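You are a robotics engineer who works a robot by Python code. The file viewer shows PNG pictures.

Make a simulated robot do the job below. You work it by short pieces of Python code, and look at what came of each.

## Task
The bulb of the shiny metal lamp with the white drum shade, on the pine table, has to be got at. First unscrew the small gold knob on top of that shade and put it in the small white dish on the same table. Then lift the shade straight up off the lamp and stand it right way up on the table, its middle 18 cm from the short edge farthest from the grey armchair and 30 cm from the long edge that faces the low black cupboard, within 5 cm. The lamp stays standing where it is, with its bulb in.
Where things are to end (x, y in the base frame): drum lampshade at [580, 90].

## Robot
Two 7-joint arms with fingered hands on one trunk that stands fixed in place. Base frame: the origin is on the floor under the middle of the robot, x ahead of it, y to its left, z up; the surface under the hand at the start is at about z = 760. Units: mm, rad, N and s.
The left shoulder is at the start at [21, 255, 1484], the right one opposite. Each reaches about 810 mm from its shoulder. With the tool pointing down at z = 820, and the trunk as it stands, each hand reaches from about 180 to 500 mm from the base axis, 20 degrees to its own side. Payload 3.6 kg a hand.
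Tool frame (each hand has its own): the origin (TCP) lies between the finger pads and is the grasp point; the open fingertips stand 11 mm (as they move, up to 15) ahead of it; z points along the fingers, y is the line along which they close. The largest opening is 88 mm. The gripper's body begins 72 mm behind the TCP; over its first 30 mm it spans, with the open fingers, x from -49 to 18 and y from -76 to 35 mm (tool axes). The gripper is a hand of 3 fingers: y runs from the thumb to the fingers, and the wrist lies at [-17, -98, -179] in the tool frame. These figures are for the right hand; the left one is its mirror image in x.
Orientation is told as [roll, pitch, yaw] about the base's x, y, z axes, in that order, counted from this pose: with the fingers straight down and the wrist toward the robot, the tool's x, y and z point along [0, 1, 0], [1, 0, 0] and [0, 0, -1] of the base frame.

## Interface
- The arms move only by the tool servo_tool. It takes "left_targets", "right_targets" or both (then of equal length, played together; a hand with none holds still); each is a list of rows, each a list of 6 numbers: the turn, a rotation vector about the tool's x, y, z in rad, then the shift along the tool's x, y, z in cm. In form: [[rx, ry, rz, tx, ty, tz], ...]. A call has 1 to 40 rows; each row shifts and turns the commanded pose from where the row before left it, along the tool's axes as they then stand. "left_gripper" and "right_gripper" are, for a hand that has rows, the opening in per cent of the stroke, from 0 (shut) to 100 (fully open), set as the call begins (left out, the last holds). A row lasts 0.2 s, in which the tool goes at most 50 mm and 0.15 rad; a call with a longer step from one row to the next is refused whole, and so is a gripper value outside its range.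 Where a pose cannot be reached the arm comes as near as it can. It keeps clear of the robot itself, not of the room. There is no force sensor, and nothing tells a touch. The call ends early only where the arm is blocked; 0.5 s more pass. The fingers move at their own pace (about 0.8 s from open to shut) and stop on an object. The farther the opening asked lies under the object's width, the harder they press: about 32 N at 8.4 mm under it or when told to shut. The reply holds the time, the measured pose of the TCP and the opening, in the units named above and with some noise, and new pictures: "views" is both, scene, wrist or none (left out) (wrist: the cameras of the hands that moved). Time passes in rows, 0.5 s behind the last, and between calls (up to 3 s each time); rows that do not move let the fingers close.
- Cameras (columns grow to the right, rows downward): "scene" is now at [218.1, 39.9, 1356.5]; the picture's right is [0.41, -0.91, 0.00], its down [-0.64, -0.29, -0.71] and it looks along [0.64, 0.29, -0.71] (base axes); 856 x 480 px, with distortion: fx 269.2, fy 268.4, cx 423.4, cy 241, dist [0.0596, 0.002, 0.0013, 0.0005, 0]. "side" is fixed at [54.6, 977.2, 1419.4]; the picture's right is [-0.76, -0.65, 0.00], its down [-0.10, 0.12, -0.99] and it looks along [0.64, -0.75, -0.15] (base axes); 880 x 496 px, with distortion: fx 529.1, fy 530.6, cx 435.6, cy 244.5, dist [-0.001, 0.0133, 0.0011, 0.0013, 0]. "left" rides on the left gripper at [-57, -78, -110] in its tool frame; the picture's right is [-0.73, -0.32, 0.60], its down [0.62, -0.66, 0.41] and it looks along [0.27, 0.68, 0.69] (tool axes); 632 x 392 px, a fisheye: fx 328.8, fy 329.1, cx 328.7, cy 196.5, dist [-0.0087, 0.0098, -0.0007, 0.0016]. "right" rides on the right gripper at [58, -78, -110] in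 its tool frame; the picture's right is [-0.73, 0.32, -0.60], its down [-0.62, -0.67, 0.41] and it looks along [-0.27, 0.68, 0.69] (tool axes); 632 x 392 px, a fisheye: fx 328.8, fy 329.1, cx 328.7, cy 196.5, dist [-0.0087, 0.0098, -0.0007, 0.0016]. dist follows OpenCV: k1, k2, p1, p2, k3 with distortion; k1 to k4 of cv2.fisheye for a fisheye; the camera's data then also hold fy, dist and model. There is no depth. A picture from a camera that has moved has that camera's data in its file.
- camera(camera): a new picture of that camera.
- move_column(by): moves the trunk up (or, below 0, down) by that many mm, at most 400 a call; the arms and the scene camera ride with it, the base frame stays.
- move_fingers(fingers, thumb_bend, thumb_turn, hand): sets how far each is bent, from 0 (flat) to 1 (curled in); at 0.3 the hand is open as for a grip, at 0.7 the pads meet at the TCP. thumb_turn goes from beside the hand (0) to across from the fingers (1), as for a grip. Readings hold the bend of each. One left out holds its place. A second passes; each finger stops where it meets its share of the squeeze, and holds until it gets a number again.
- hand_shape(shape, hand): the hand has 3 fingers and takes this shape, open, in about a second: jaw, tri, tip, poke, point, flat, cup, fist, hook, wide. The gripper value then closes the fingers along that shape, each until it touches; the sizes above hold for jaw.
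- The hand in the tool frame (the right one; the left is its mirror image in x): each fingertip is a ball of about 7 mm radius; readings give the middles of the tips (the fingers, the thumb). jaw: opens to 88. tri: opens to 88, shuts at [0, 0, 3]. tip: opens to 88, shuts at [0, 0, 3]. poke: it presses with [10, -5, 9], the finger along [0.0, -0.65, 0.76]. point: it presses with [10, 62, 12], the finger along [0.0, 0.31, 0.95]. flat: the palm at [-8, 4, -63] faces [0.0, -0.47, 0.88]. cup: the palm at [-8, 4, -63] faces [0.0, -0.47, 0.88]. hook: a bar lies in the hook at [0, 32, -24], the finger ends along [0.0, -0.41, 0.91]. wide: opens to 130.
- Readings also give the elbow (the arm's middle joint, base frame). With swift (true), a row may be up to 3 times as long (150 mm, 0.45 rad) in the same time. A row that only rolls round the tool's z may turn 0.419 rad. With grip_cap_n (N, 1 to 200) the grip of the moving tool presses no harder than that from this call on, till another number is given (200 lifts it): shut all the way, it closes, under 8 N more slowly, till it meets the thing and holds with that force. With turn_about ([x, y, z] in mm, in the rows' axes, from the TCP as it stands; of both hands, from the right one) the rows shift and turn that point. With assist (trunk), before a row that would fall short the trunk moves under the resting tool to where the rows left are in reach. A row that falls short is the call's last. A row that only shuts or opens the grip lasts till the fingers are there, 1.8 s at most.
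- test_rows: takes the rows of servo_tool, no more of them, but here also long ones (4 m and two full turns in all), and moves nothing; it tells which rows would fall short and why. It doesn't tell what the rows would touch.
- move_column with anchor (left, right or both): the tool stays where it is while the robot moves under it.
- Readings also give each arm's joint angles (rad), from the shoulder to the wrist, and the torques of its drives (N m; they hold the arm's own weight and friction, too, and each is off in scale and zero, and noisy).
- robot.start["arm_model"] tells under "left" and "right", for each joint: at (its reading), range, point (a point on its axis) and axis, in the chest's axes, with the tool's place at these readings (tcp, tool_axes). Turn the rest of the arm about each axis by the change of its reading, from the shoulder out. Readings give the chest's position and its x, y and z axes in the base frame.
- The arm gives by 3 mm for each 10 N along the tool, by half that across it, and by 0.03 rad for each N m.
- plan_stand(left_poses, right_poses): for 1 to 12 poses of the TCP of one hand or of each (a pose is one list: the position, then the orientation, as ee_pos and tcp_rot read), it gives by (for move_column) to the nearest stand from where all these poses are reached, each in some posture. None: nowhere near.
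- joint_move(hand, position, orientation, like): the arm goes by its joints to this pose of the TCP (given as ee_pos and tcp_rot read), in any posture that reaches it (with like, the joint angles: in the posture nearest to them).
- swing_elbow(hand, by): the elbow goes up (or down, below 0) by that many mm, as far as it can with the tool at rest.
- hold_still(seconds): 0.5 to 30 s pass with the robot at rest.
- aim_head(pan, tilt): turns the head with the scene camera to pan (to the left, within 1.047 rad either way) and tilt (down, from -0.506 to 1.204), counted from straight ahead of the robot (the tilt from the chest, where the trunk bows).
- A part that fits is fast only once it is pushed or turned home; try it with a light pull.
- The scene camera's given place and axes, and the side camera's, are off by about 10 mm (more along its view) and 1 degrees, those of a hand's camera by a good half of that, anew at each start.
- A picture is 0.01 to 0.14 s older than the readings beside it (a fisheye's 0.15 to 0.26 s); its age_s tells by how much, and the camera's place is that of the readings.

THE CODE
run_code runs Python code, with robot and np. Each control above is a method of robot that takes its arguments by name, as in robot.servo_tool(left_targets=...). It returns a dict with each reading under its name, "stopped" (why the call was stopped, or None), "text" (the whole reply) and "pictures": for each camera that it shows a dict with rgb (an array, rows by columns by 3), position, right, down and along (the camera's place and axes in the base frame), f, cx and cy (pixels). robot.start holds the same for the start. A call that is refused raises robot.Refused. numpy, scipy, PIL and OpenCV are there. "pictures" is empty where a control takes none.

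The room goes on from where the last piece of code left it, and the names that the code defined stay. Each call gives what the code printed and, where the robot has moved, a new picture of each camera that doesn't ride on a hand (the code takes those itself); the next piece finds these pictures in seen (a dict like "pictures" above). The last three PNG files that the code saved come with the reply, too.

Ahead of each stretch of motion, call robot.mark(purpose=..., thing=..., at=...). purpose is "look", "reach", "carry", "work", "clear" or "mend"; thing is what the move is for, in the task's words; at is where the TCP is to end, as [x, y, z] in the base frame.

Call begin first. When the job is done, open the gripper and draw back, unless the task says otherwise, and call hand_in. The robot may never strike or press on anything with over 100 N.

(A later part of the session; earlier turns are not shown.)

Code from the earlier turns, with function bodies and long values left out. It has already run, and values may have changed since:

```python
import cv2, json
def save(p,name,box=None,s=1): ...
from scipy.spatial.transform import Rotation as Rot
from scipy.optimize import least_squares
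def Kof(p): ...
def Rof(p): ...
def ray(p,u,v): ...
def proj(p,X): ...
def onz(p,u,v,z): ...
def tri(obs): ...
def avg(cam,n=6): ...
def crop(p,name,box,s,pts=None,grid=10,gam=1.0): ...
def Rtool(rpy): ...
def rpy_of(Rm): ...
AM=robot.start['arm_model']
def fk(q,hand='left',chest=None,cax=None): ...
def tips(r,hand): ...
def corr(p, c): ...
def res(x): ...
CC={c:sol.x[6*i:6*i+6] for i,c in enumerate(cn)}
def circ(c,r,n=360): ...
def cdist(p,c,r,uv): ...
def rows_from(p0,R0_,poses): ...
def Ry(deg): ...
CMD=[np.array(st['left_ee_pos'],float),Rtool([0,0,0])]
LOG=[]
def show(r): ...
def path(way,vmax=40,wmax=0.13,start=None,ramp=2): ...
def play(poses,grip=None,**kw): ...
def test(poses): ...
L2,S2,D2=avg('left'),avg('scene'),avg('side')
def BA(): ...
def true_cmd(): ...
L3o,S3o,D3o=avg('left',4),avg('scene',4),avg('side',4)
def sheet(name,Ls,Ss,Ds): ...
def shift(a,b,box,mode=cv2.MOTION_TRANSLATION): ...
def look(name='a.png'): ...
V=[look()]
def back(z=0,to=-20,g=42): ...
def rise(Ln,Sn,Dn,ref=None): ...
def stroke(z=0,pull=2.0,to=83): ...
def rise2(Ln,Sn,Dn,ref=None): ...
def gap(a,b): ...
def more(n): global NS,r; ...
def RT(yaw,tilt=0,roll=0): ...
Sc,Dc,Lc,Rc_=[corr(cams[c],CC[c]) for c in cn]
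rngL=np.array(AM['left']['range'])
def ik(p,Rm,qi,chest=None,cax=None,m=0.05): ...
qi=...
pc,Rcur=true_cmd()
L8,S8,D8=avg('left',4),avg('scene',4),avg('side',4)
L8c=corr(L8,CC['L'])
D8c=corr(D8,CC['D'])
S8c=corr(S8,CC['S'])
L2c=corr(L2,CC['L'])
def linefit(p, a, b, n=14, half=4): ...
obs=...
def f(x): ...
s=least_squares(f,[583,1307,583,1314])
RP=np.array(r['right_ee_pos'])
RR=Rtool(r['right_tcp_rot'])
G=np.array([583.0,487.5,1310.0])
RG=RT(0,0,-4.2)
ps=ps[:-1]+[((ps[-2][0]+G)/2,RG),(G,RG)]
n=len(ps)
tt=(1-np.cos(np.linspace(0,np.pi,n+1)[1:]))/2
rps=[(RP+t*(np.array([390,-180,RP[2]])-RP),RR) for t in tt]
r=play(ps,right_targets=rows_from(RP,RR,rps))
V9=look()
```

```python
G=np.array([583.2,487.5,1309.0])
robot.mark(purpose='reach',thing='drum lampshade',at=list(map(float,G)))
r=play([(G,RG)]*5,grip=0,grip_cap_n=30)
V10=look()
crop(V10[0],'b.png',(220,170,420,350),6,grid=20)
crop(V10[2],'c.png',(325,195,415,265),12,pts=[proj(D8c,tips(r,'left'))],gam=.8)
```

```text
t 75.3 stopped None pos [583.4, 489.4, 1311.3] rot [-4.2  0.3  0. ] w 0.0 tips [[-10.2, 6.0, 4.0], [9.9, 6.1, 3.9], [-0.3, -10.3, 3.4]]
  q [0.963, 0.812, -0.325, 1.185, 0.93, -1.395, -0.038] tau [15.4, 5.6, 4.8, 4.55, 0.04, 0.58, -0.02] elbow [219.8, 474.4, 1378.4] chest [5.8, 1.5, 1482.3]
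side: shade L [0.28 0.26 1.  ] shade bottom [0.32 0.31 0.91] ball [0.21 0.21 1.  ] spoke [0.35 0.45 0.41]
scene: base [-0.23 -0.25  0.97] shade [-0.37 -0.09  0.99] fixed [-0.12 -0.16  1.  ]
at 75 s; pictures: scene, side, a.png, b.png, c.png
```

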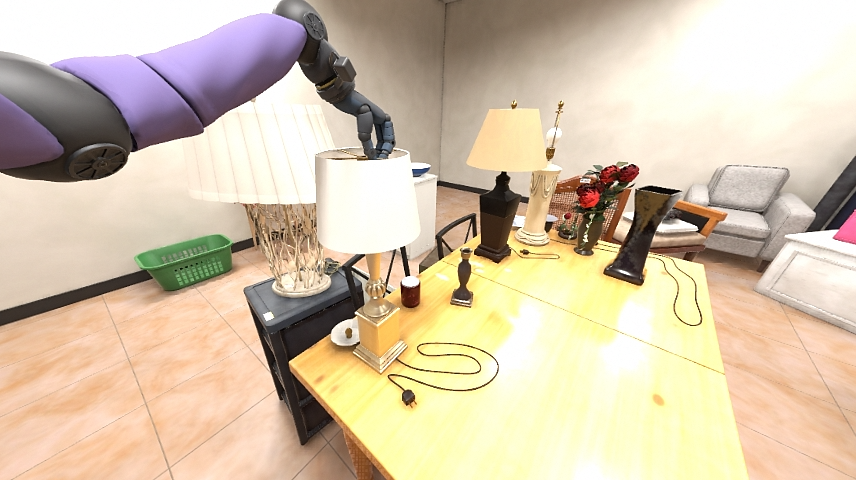

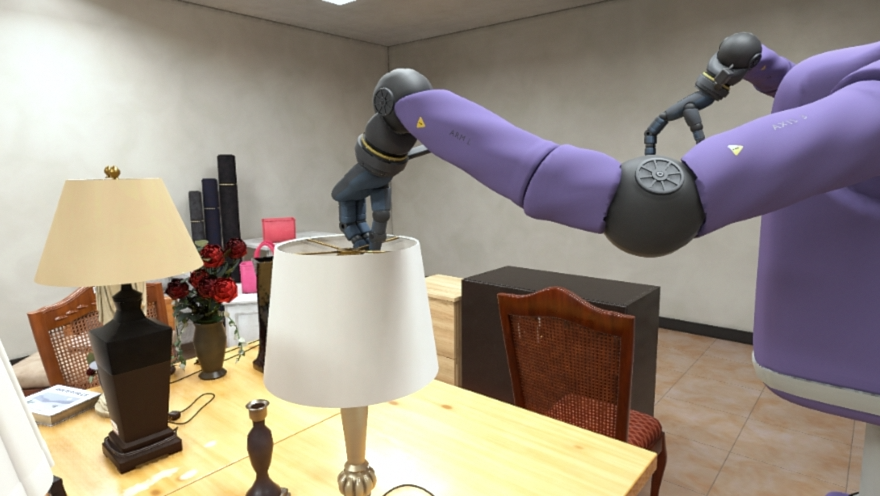

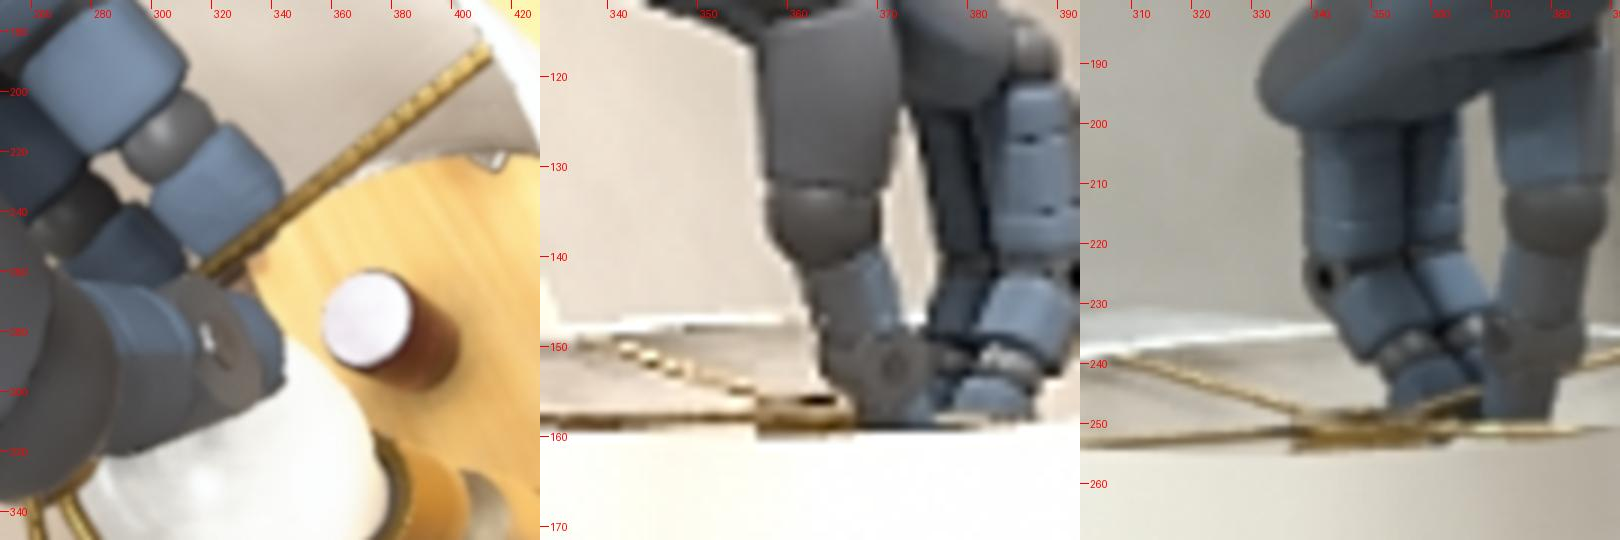

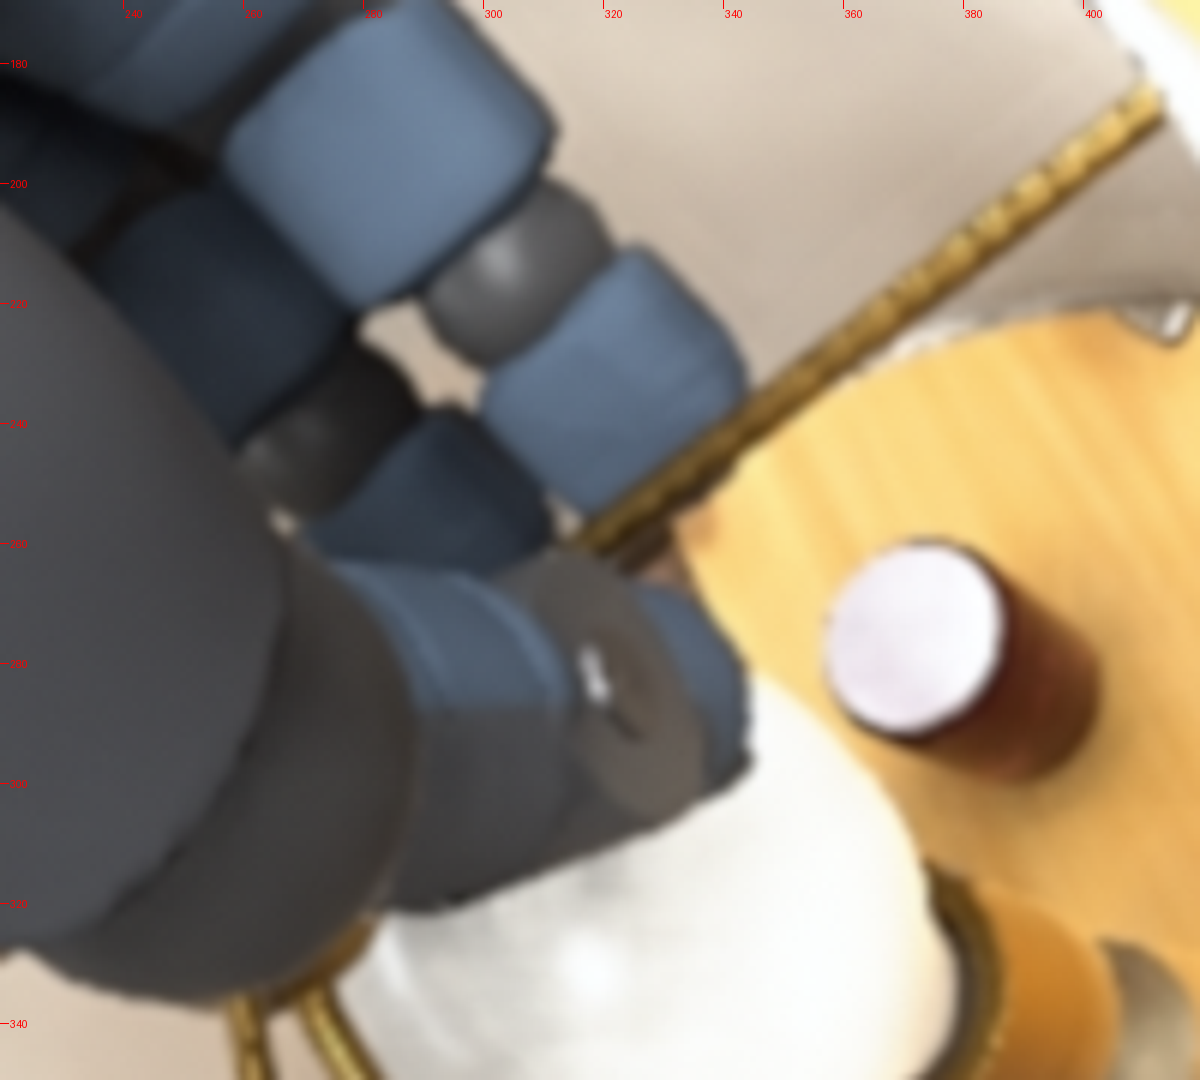

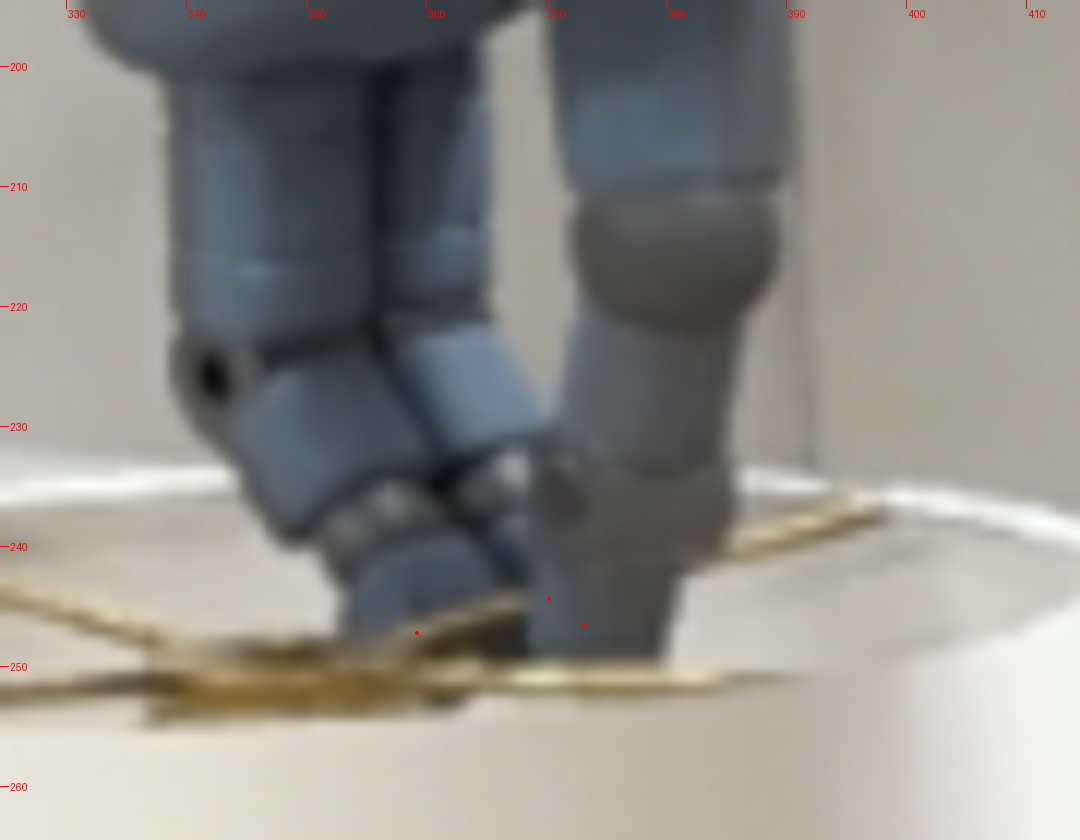

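```python
robot.mark(purpose='carry',thing='drum lampshade',at=[583,487.5,1500])
r=play([(G+[0,0,z],RG) for z in (2,6,12,19,25)])
L11,S11,D11=avg('left',3),avg('scene',4),avg('side',4)
def shade_pts(p,c,Rs=np.eye(3),n=48):
    c=np.array(c,float)
    return [proj(p,c+circ([0,0,0],91.6,n)@Rs.T),proj(p,c+circ([0,0,-169.7],117.4,n)@Rs.T)]
crop(L11,'a.png',(150,100,560,392),3,grid=20)
crop(D11,'b.png',(250,170,450,496),4,grid=20,pts=shade_pts(D8c,[583,524,1316.5+25]))
crop(S11,'c.png',(290,100,450,390),4,grid=20,gam=2,pts=shade_pts(corr(S11,CC['S']),[583,524,1316.5+25]))
print(shift(D2,D11,(333,455,380,494)),shift(S2,S11,(352,305,410,375)))
```

```text
t 76.9 stopped None pos [582.9, 486.5, 1335.4] rot [-4.2  0.3  0. ] w 0.0 tips [[-9.2, 1.3, 1.8], [10.4, 0.8, 1.4], [0.1, -0.3, 1.0]]
  q [1.016, 0.815, -0.328, 1.189, 0.929, -1.447, -0.03] tau [15.85, 5.72, 5.39, 5.03, 0.1, 0.89, 0.0] elbow [225.4, 476.5, 1388.7] chest [5.9, 1.6, 1482.3]
[0.23 0.17 0.98] [-0.26 -0.24  0.98]
at 77 s; pictures: scene, side, a.png, b.png, c.png
```

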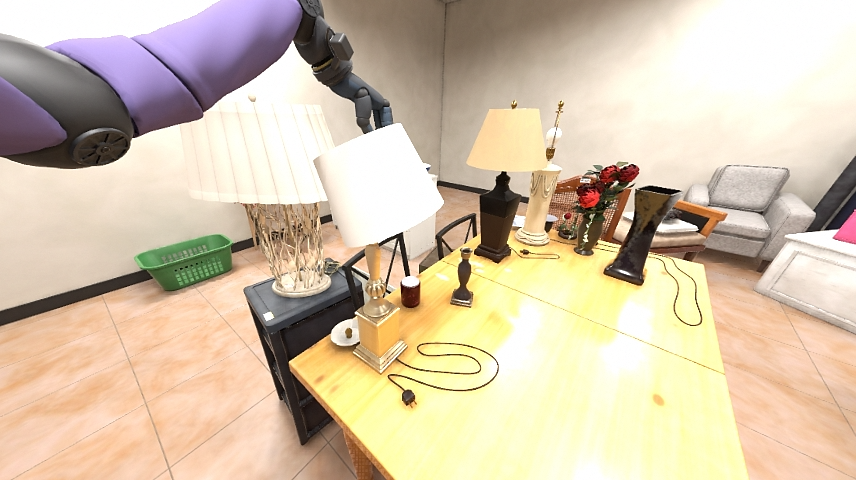

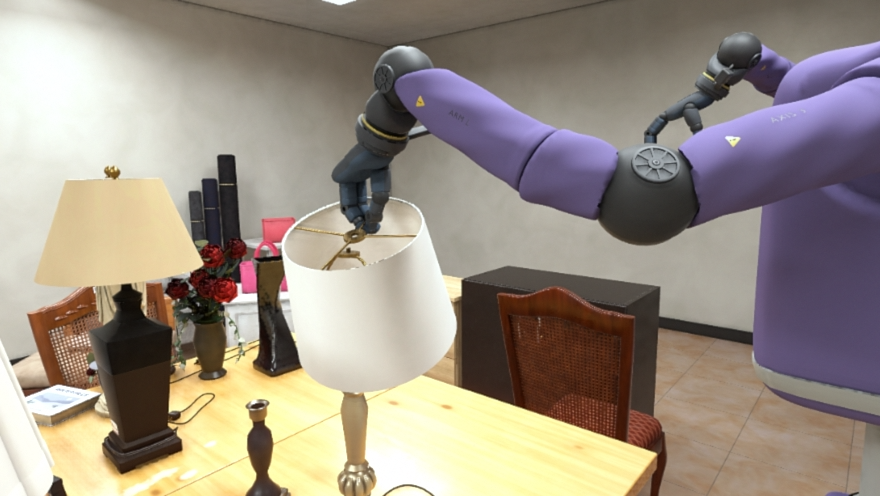

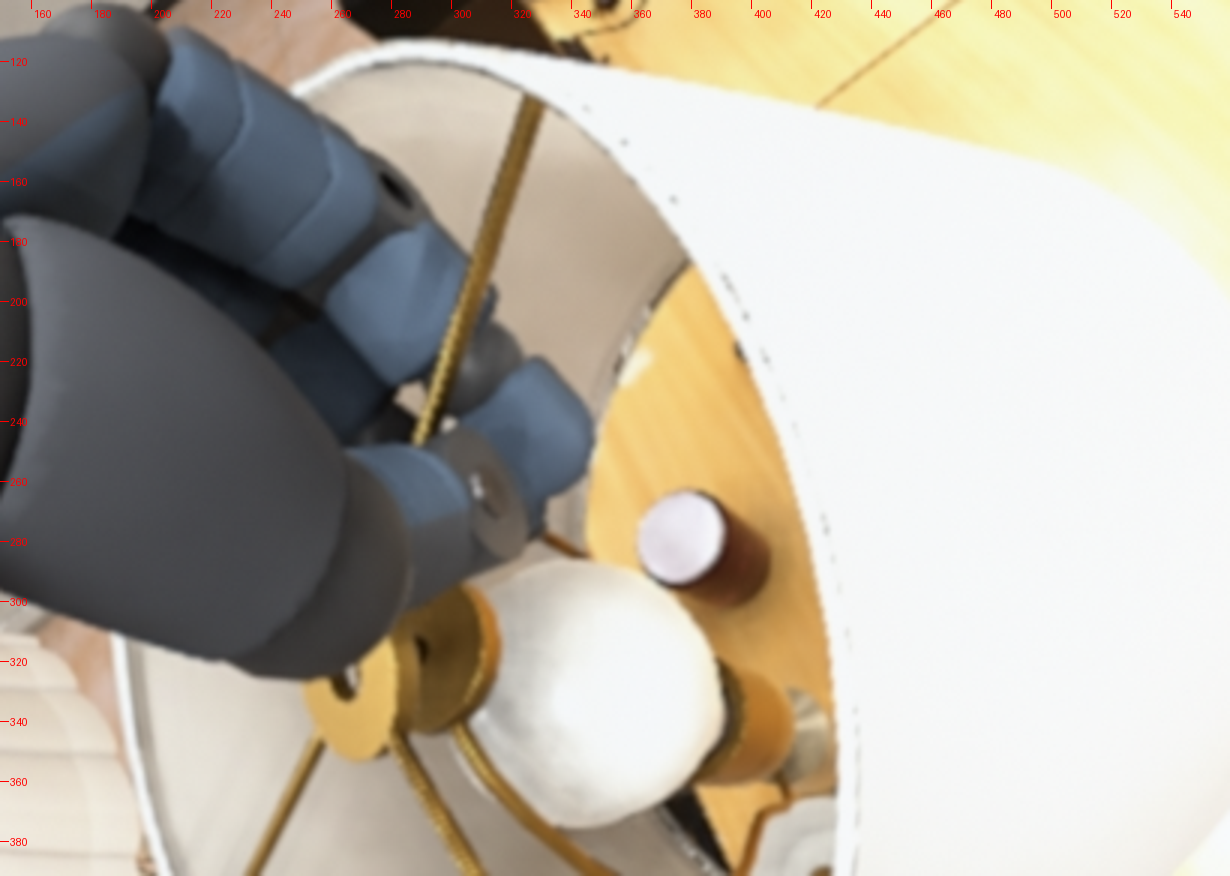

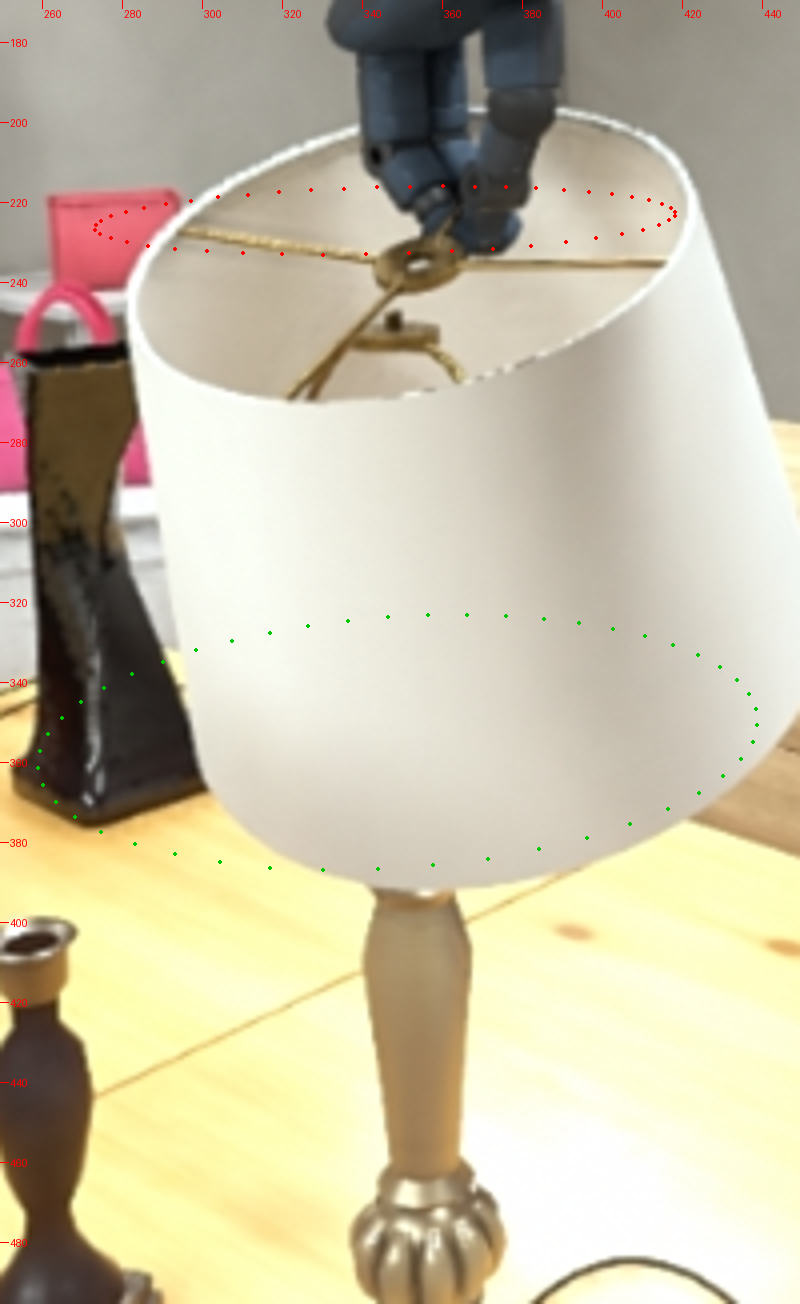

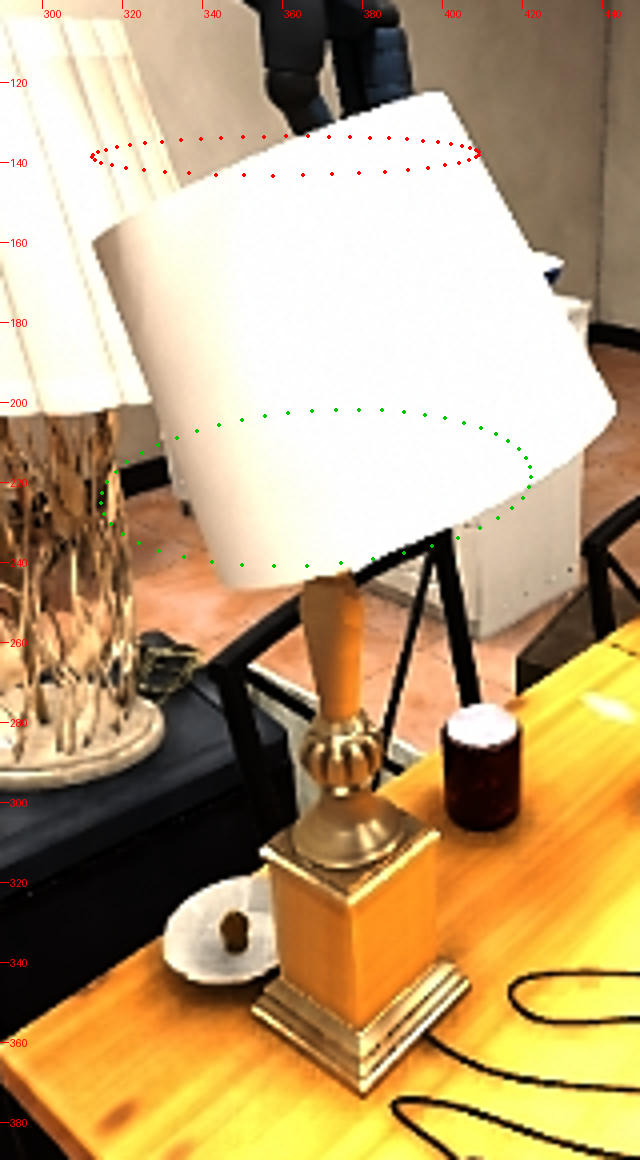

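```python
L12,S12,D12=avg('left',3),avg('scene',4),avg('side',4)
print('moved since?',shift(D11,D12,(280,195,460,400)),shift(S11,S12,(305,115,450,255)))
S12c=corr(S12,CC['S']); L12c=corr(L12,CC['L'])
def cd2(p,c,Rs,dz,rad,uv):
    P=proj(p,np.array(c)+circ([0,0,dz],rad,1440)@Rs.T); return np.array([np.min(np.hypot(*(P-w).T)) for w in np.array(uv)])
def fitshade(obs,x0):
    def f(x):
        Rs=Rot.from_rotvec([x[3],x[4],0]).as_matrix()
        return np.concatenate([cd2(p,x[:3],Rs,*( (0,91.6) if k=='top' else (-169.7,117.4)),uv) for p,k,uv in obs])
    s=least_squares(f,x0,x_scale=[1,1,1,.01,.01],loss='soft_l1'); Rs=Rot.from_rotvec([*s.x[3:],0]).as_matrix()
    print('top centre',s.x[:3],'tilt',np.degrees(s.x[3:]),'bottom centre',s.x[:3]+Rs@[0,0,-169.7],'res',s.fun.round(1)); return s.x,Rs
x,Rs=fitshade([(D8c,'top',[(282,247),(295,223),(320,207),(340,200.5),(380,196.5),(405,201),(421,214),(418,233),(400,249),(370,263),(330,269.5),(300,265)]),(D8c,'bot',[(305,371),(325,386),(355,391.5),(390,386.5),(420,372.5),(445,351)]),(S12c,'top',[(312.5,160),(340,143),(370,130),(399,122.5)]),(S12c,'bot',[(347,246),(375,243),(405,229),(430,213),(443,201)])],[583,515,1340,-.35,0])
B=x[:3]+circ([0,0,-169.7],117.4)@Rs.T; print('lowest',B[B[:,2].argmin()],'max y',B[B[:,1].argmax()])
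print('key',[onz(L2c,431,349,z) for z in (1160,1180,1200)])
crop(V[0][0],'a.png',(330,200,560,392),4,grid=20); crop(L3o,'b.png',(330,200,560,392),4,grid=20); crop(V[1][0],'c.png',(330,200,560,392),4,grid=20)
```

```text
moved since? [-0. -0.  1.] [ 0. -0.  1.]
top centre [ 574.266  523.343 1335.96 ] tilt [-22.036  -8.793] bottom centre [ 599.573  459.925 1180.603] res [1.2 0.9 0.1 0.3 1.3 1.4 1.1 0.1 0.2 0.3 0.1 0.7 1.  0.  0.2 0.7 2.  2.  2.5 0.1 0.2 1.2 0.6 2.  0.1 2.  3. ]
lowest [ 559.271  559.561 1133.366] max y [ 607.036  568.819 1137.368]
key [array([ 581.346,  566.877, 1160.   ]), array([ 575.603,  562.412, 1180.   ]), array([ 569.861,  557.947, 1200.   ])]
at 77 s; pictures: a.png, b.png, c.png
```

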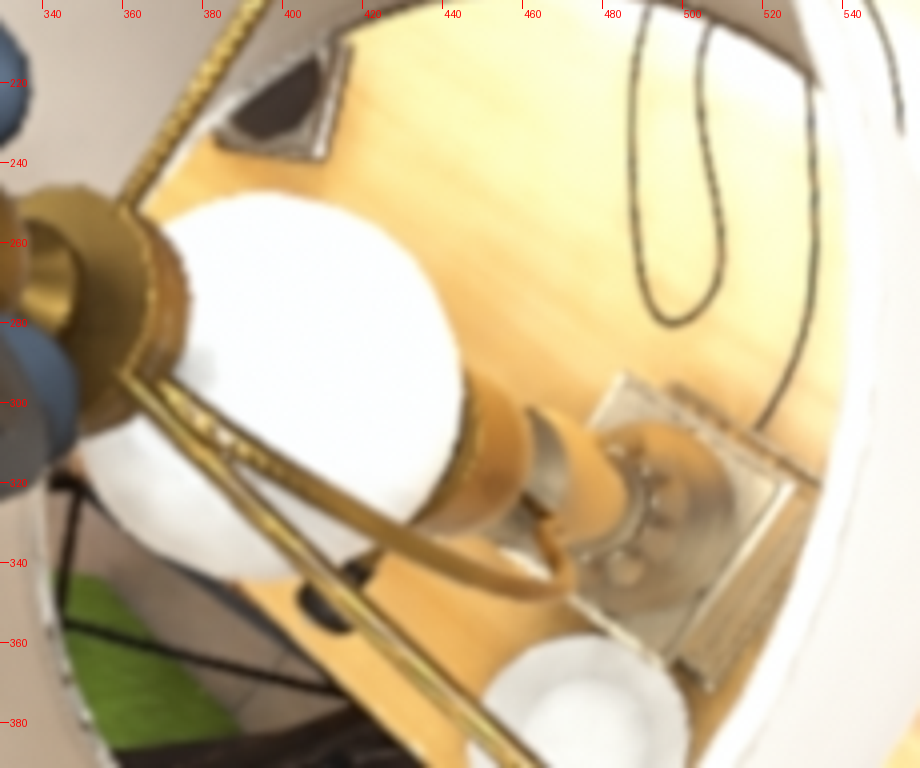

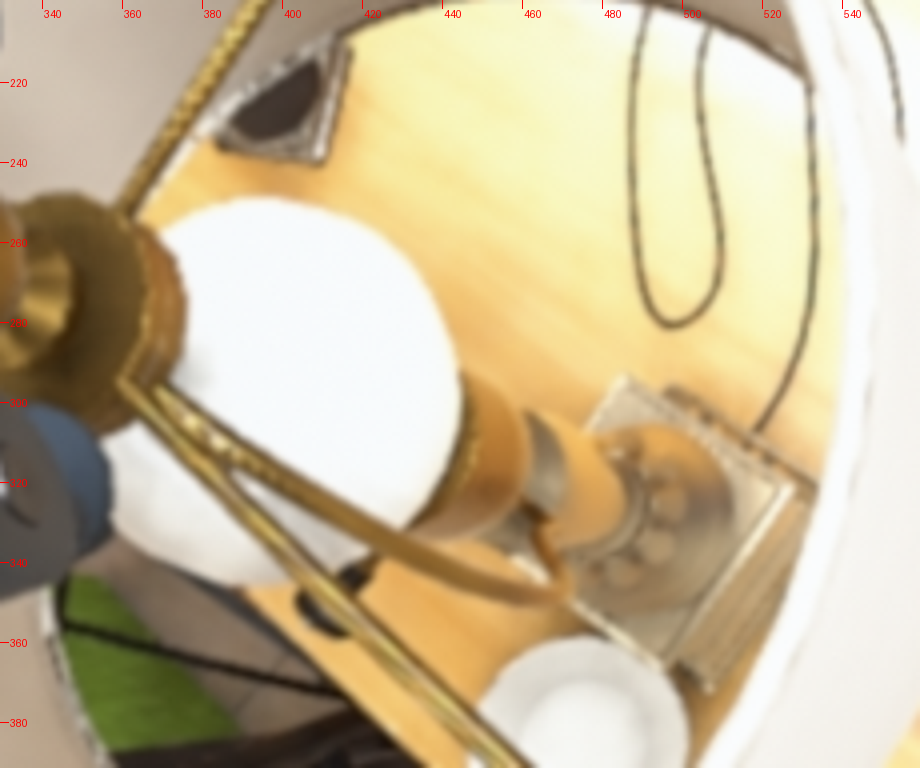

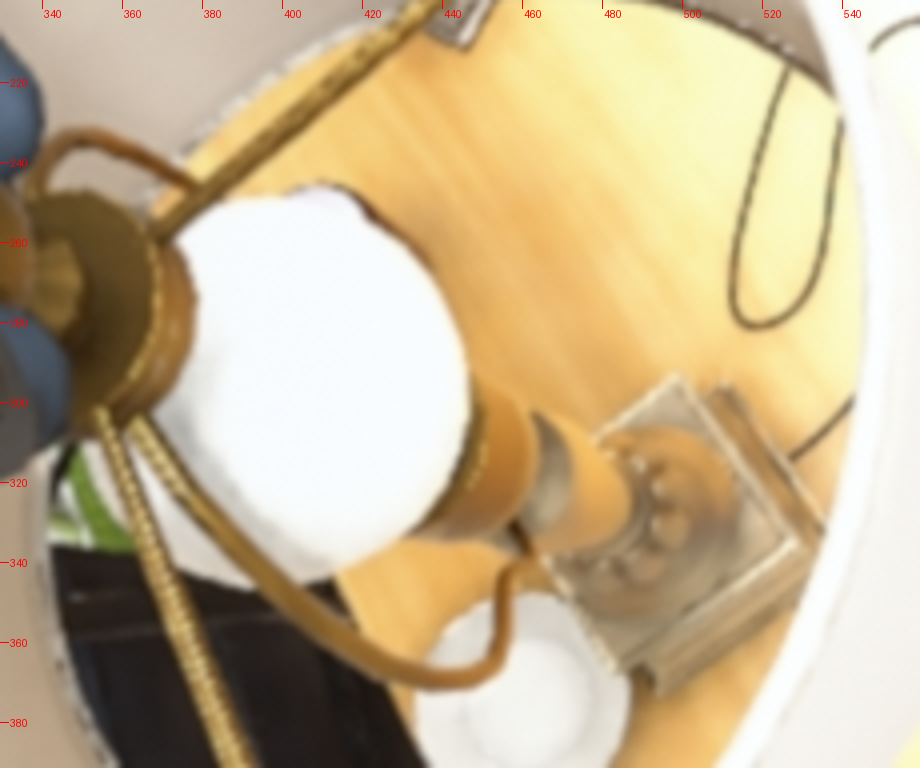

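```python
p0=CMD[0].copy()
robot.mark(purpose='carry',thing='drum lampshade',at=[580,523,1535])
ps=path([(p0+[-1,20,14],RG),(p0+[-3,35,55],RG)],vmax=9,ramp=2)
test(ps+[((580,522.5,z),RT(0,t,-4.2)) for z,t in ((1430,2),(1470,5),(1500,8),(1520,9),(1540,10))])
r=play(ps)
L13,S13,D13=avg('left',3),avg('scene',4),avg('side',4)
crop(L13,'a.png',(150,100,560,392),3,grid=20)
crop(D13,'b.png',(230,130,470,420),4,grid=20)
crop(S13,'c.png',(280,70,450,390),4,grid=20,gam=2)
print(shift(D2,D13,(333,455,380,494)),shift(S2,S13,(352,305,410,375)))
```

```text
every row is in reach
left fingertips at the last pose, as now bent (base frame): [[581.0, 513.0, 1539.0], [582.0, 532.0, 1538.0], [580.0, 523.0, 1540.0]]
t 79.4 stopped None pos [581.1, 523.4, 1390.5] rot [-4.2  0.3  0. ] w 0.0 tips [[-9.2, 1.3, 1.8], [10.4, 0.8, 1.4], [0.1, -0.3, 1.0]]
  q [1.213, 0.819, -0.346, 1.014, 0.925, -1.525, -0.15] tau [17.11, 3.77, 3.86, 4.73, 0.05, 0.68, -0.01] elbow [238.6, 475.5, 1431.2] chest [6.0, 1.7, 1482.3]
[0.23 0.15 0.97] [-0.25 -0.22  0.98]
at 79 s; pictures: scene, side, a.png, b.png, c.png
```

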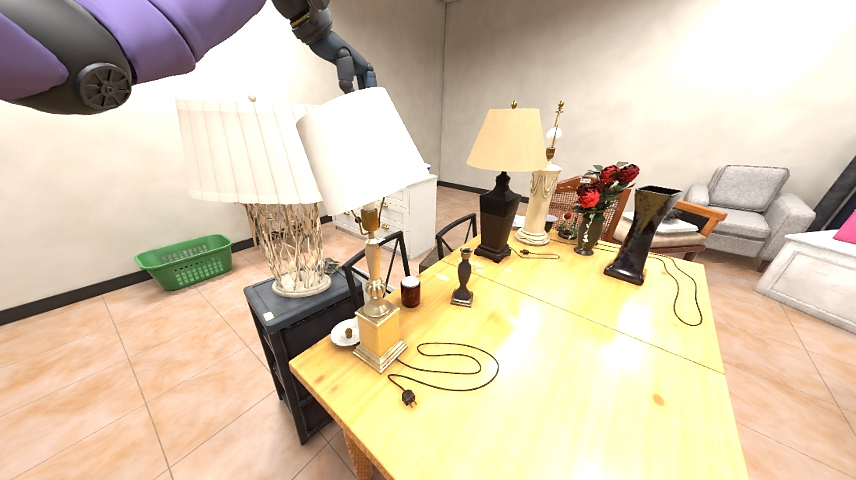

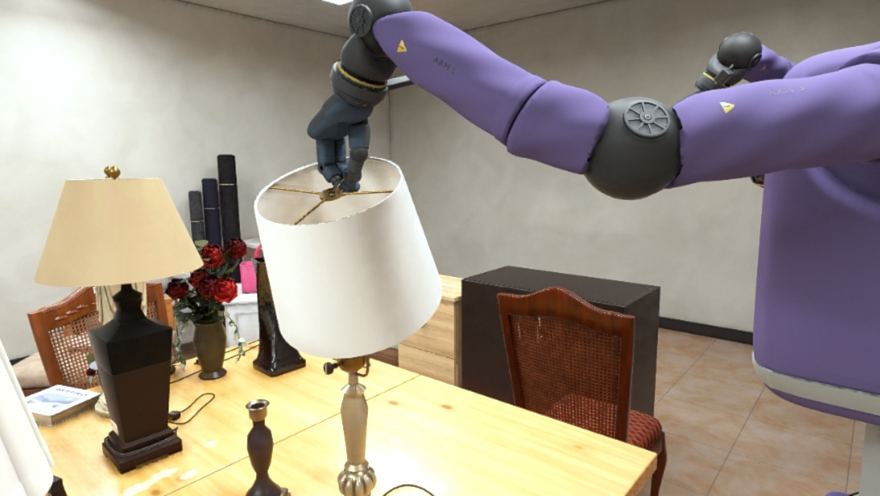

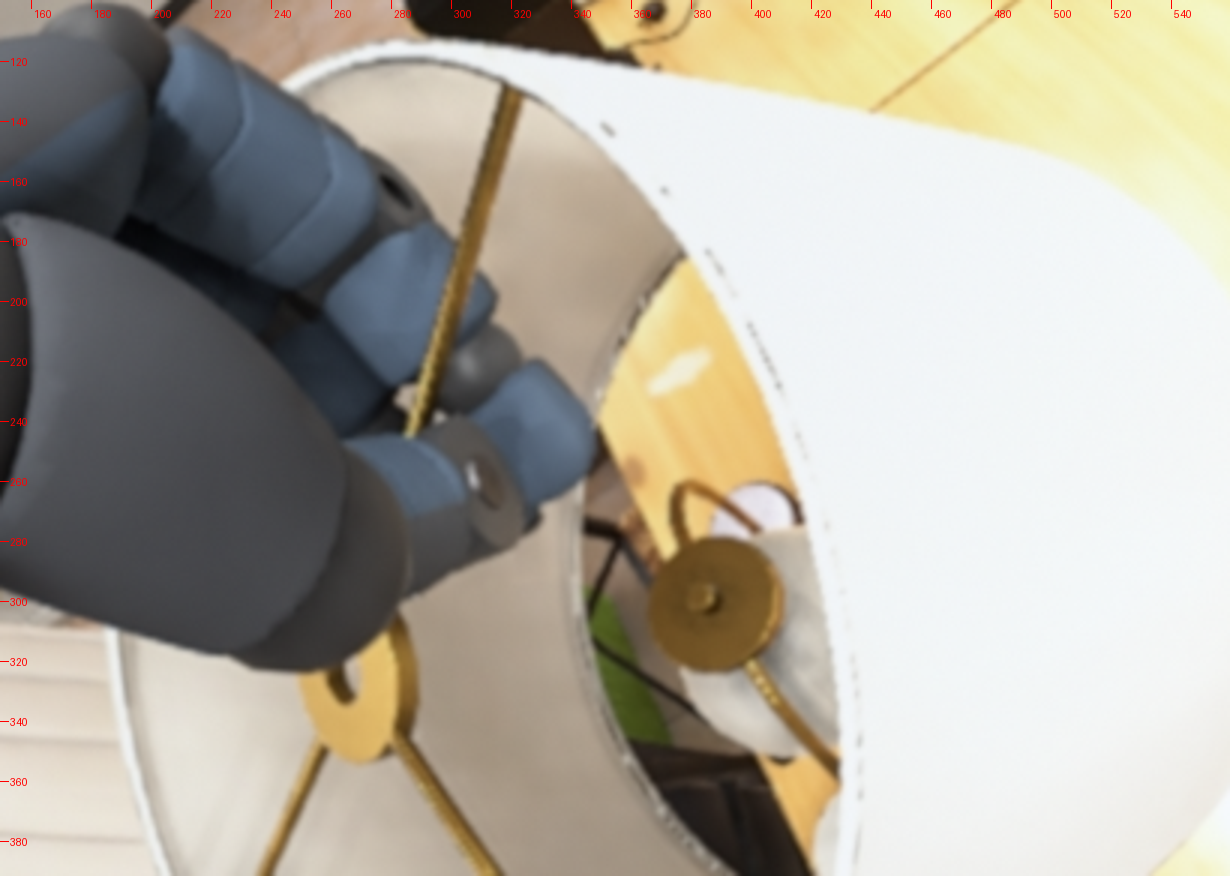

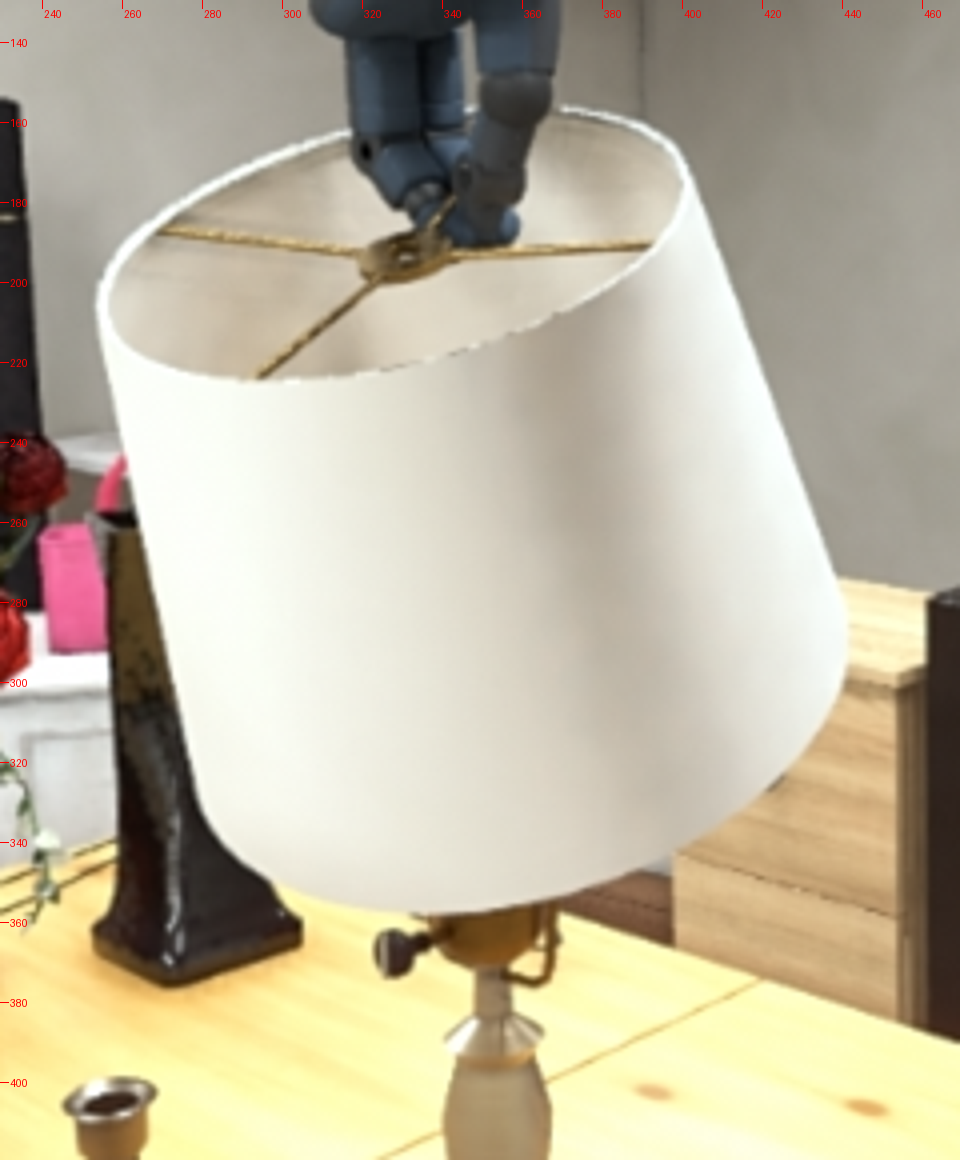

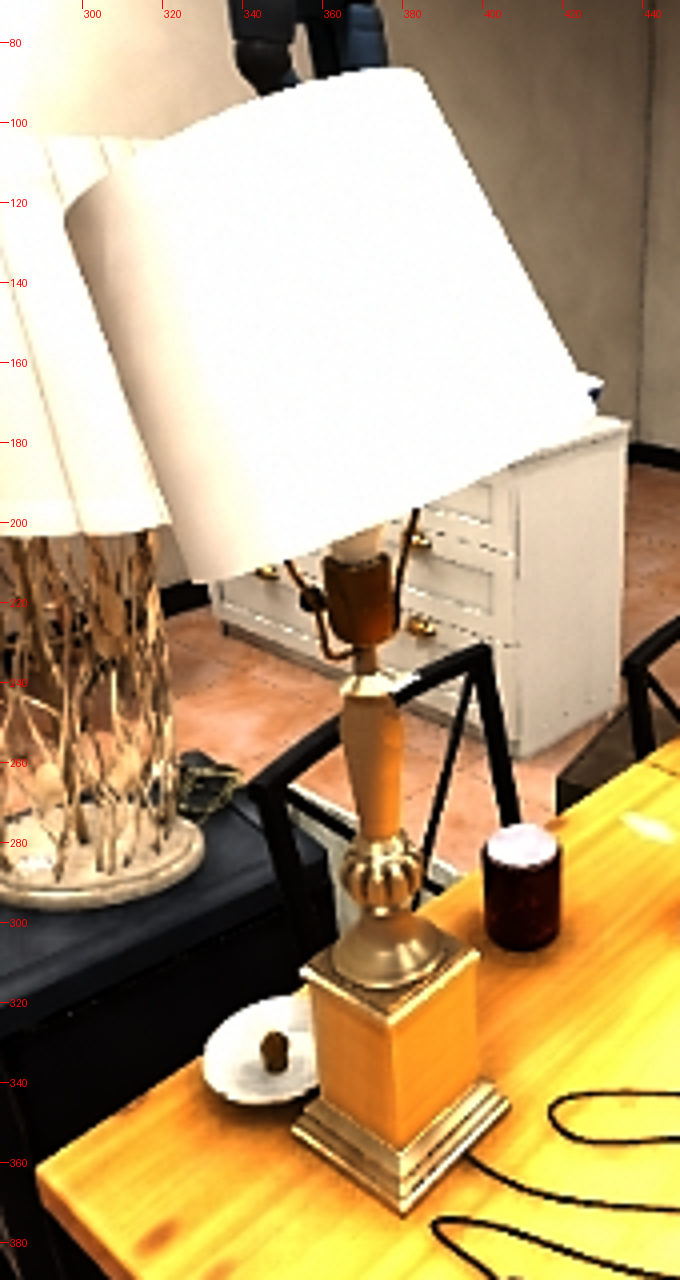

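```python
p0=CMD[0].copy()
for tilt in (4,7,10):
    ps=path([((p0[0],p0[1],1540),RT(0,tilt,-4.2))],vmax=16,ramp=3)
    t=robot.test_rows(left_targets=rows_from(CMD[0],CMD[1],ps+[((p0[0],p0[1],1550),RT(0,tilt,-4.2))]))['text']; print(tilt,t)
    if 'every row' in t: break
robot.mark(purpose='carry',thing='drum lampshade',at=[float(p0[0]),float(p0[1]),1540])
r=play(ps)
L14,S14,D14=avg('left',3),avg('scene',4),avg('side',4)
crop(L14,'a.png',(150,100,560,392),3,grid=20)
crop(D14,'b.png',(220,20,470,320),4,grid=20)
crop(S14,'c.png',(250,0,450,250),4,grid=20,gam=3)
print(shift(D2,D14,(333,455,380,494)),shift(S2,S14,(352,305,410,375)))
```

```text
4 every row is in reach
left fingertips at the last pose, as now bent (base frame): [[582.0, 512.0, 1549.0], [582.0, 532.0, 1548.0], [581.0, 523.0, 1550.0]]
t 82.5 stopped None pos [583.4, 522.8, 1540.2] rot [-4.1 -3.7  0. ] w 0.0 tips [[-9.2, 1.3, 1.8], [10.4, 0.8, 1.4], [0.1, -0.3, 1.0]]
  q [1.698, 0.705, -0.433, 0.698, 0.799, -1.649, -0.253] tau [16.94, 0.57, 2.47, 5.58, 0.21, 0.67, 0.05] elbow [260.1, 447.5, 1541.4] chest [6.1, 1.6, 1482.3]
[0.21 0.19 0.98] [-0.29 -0.24  0.98]
at 82 s; pictures: scene, side, a.png, b.png, c.png
```

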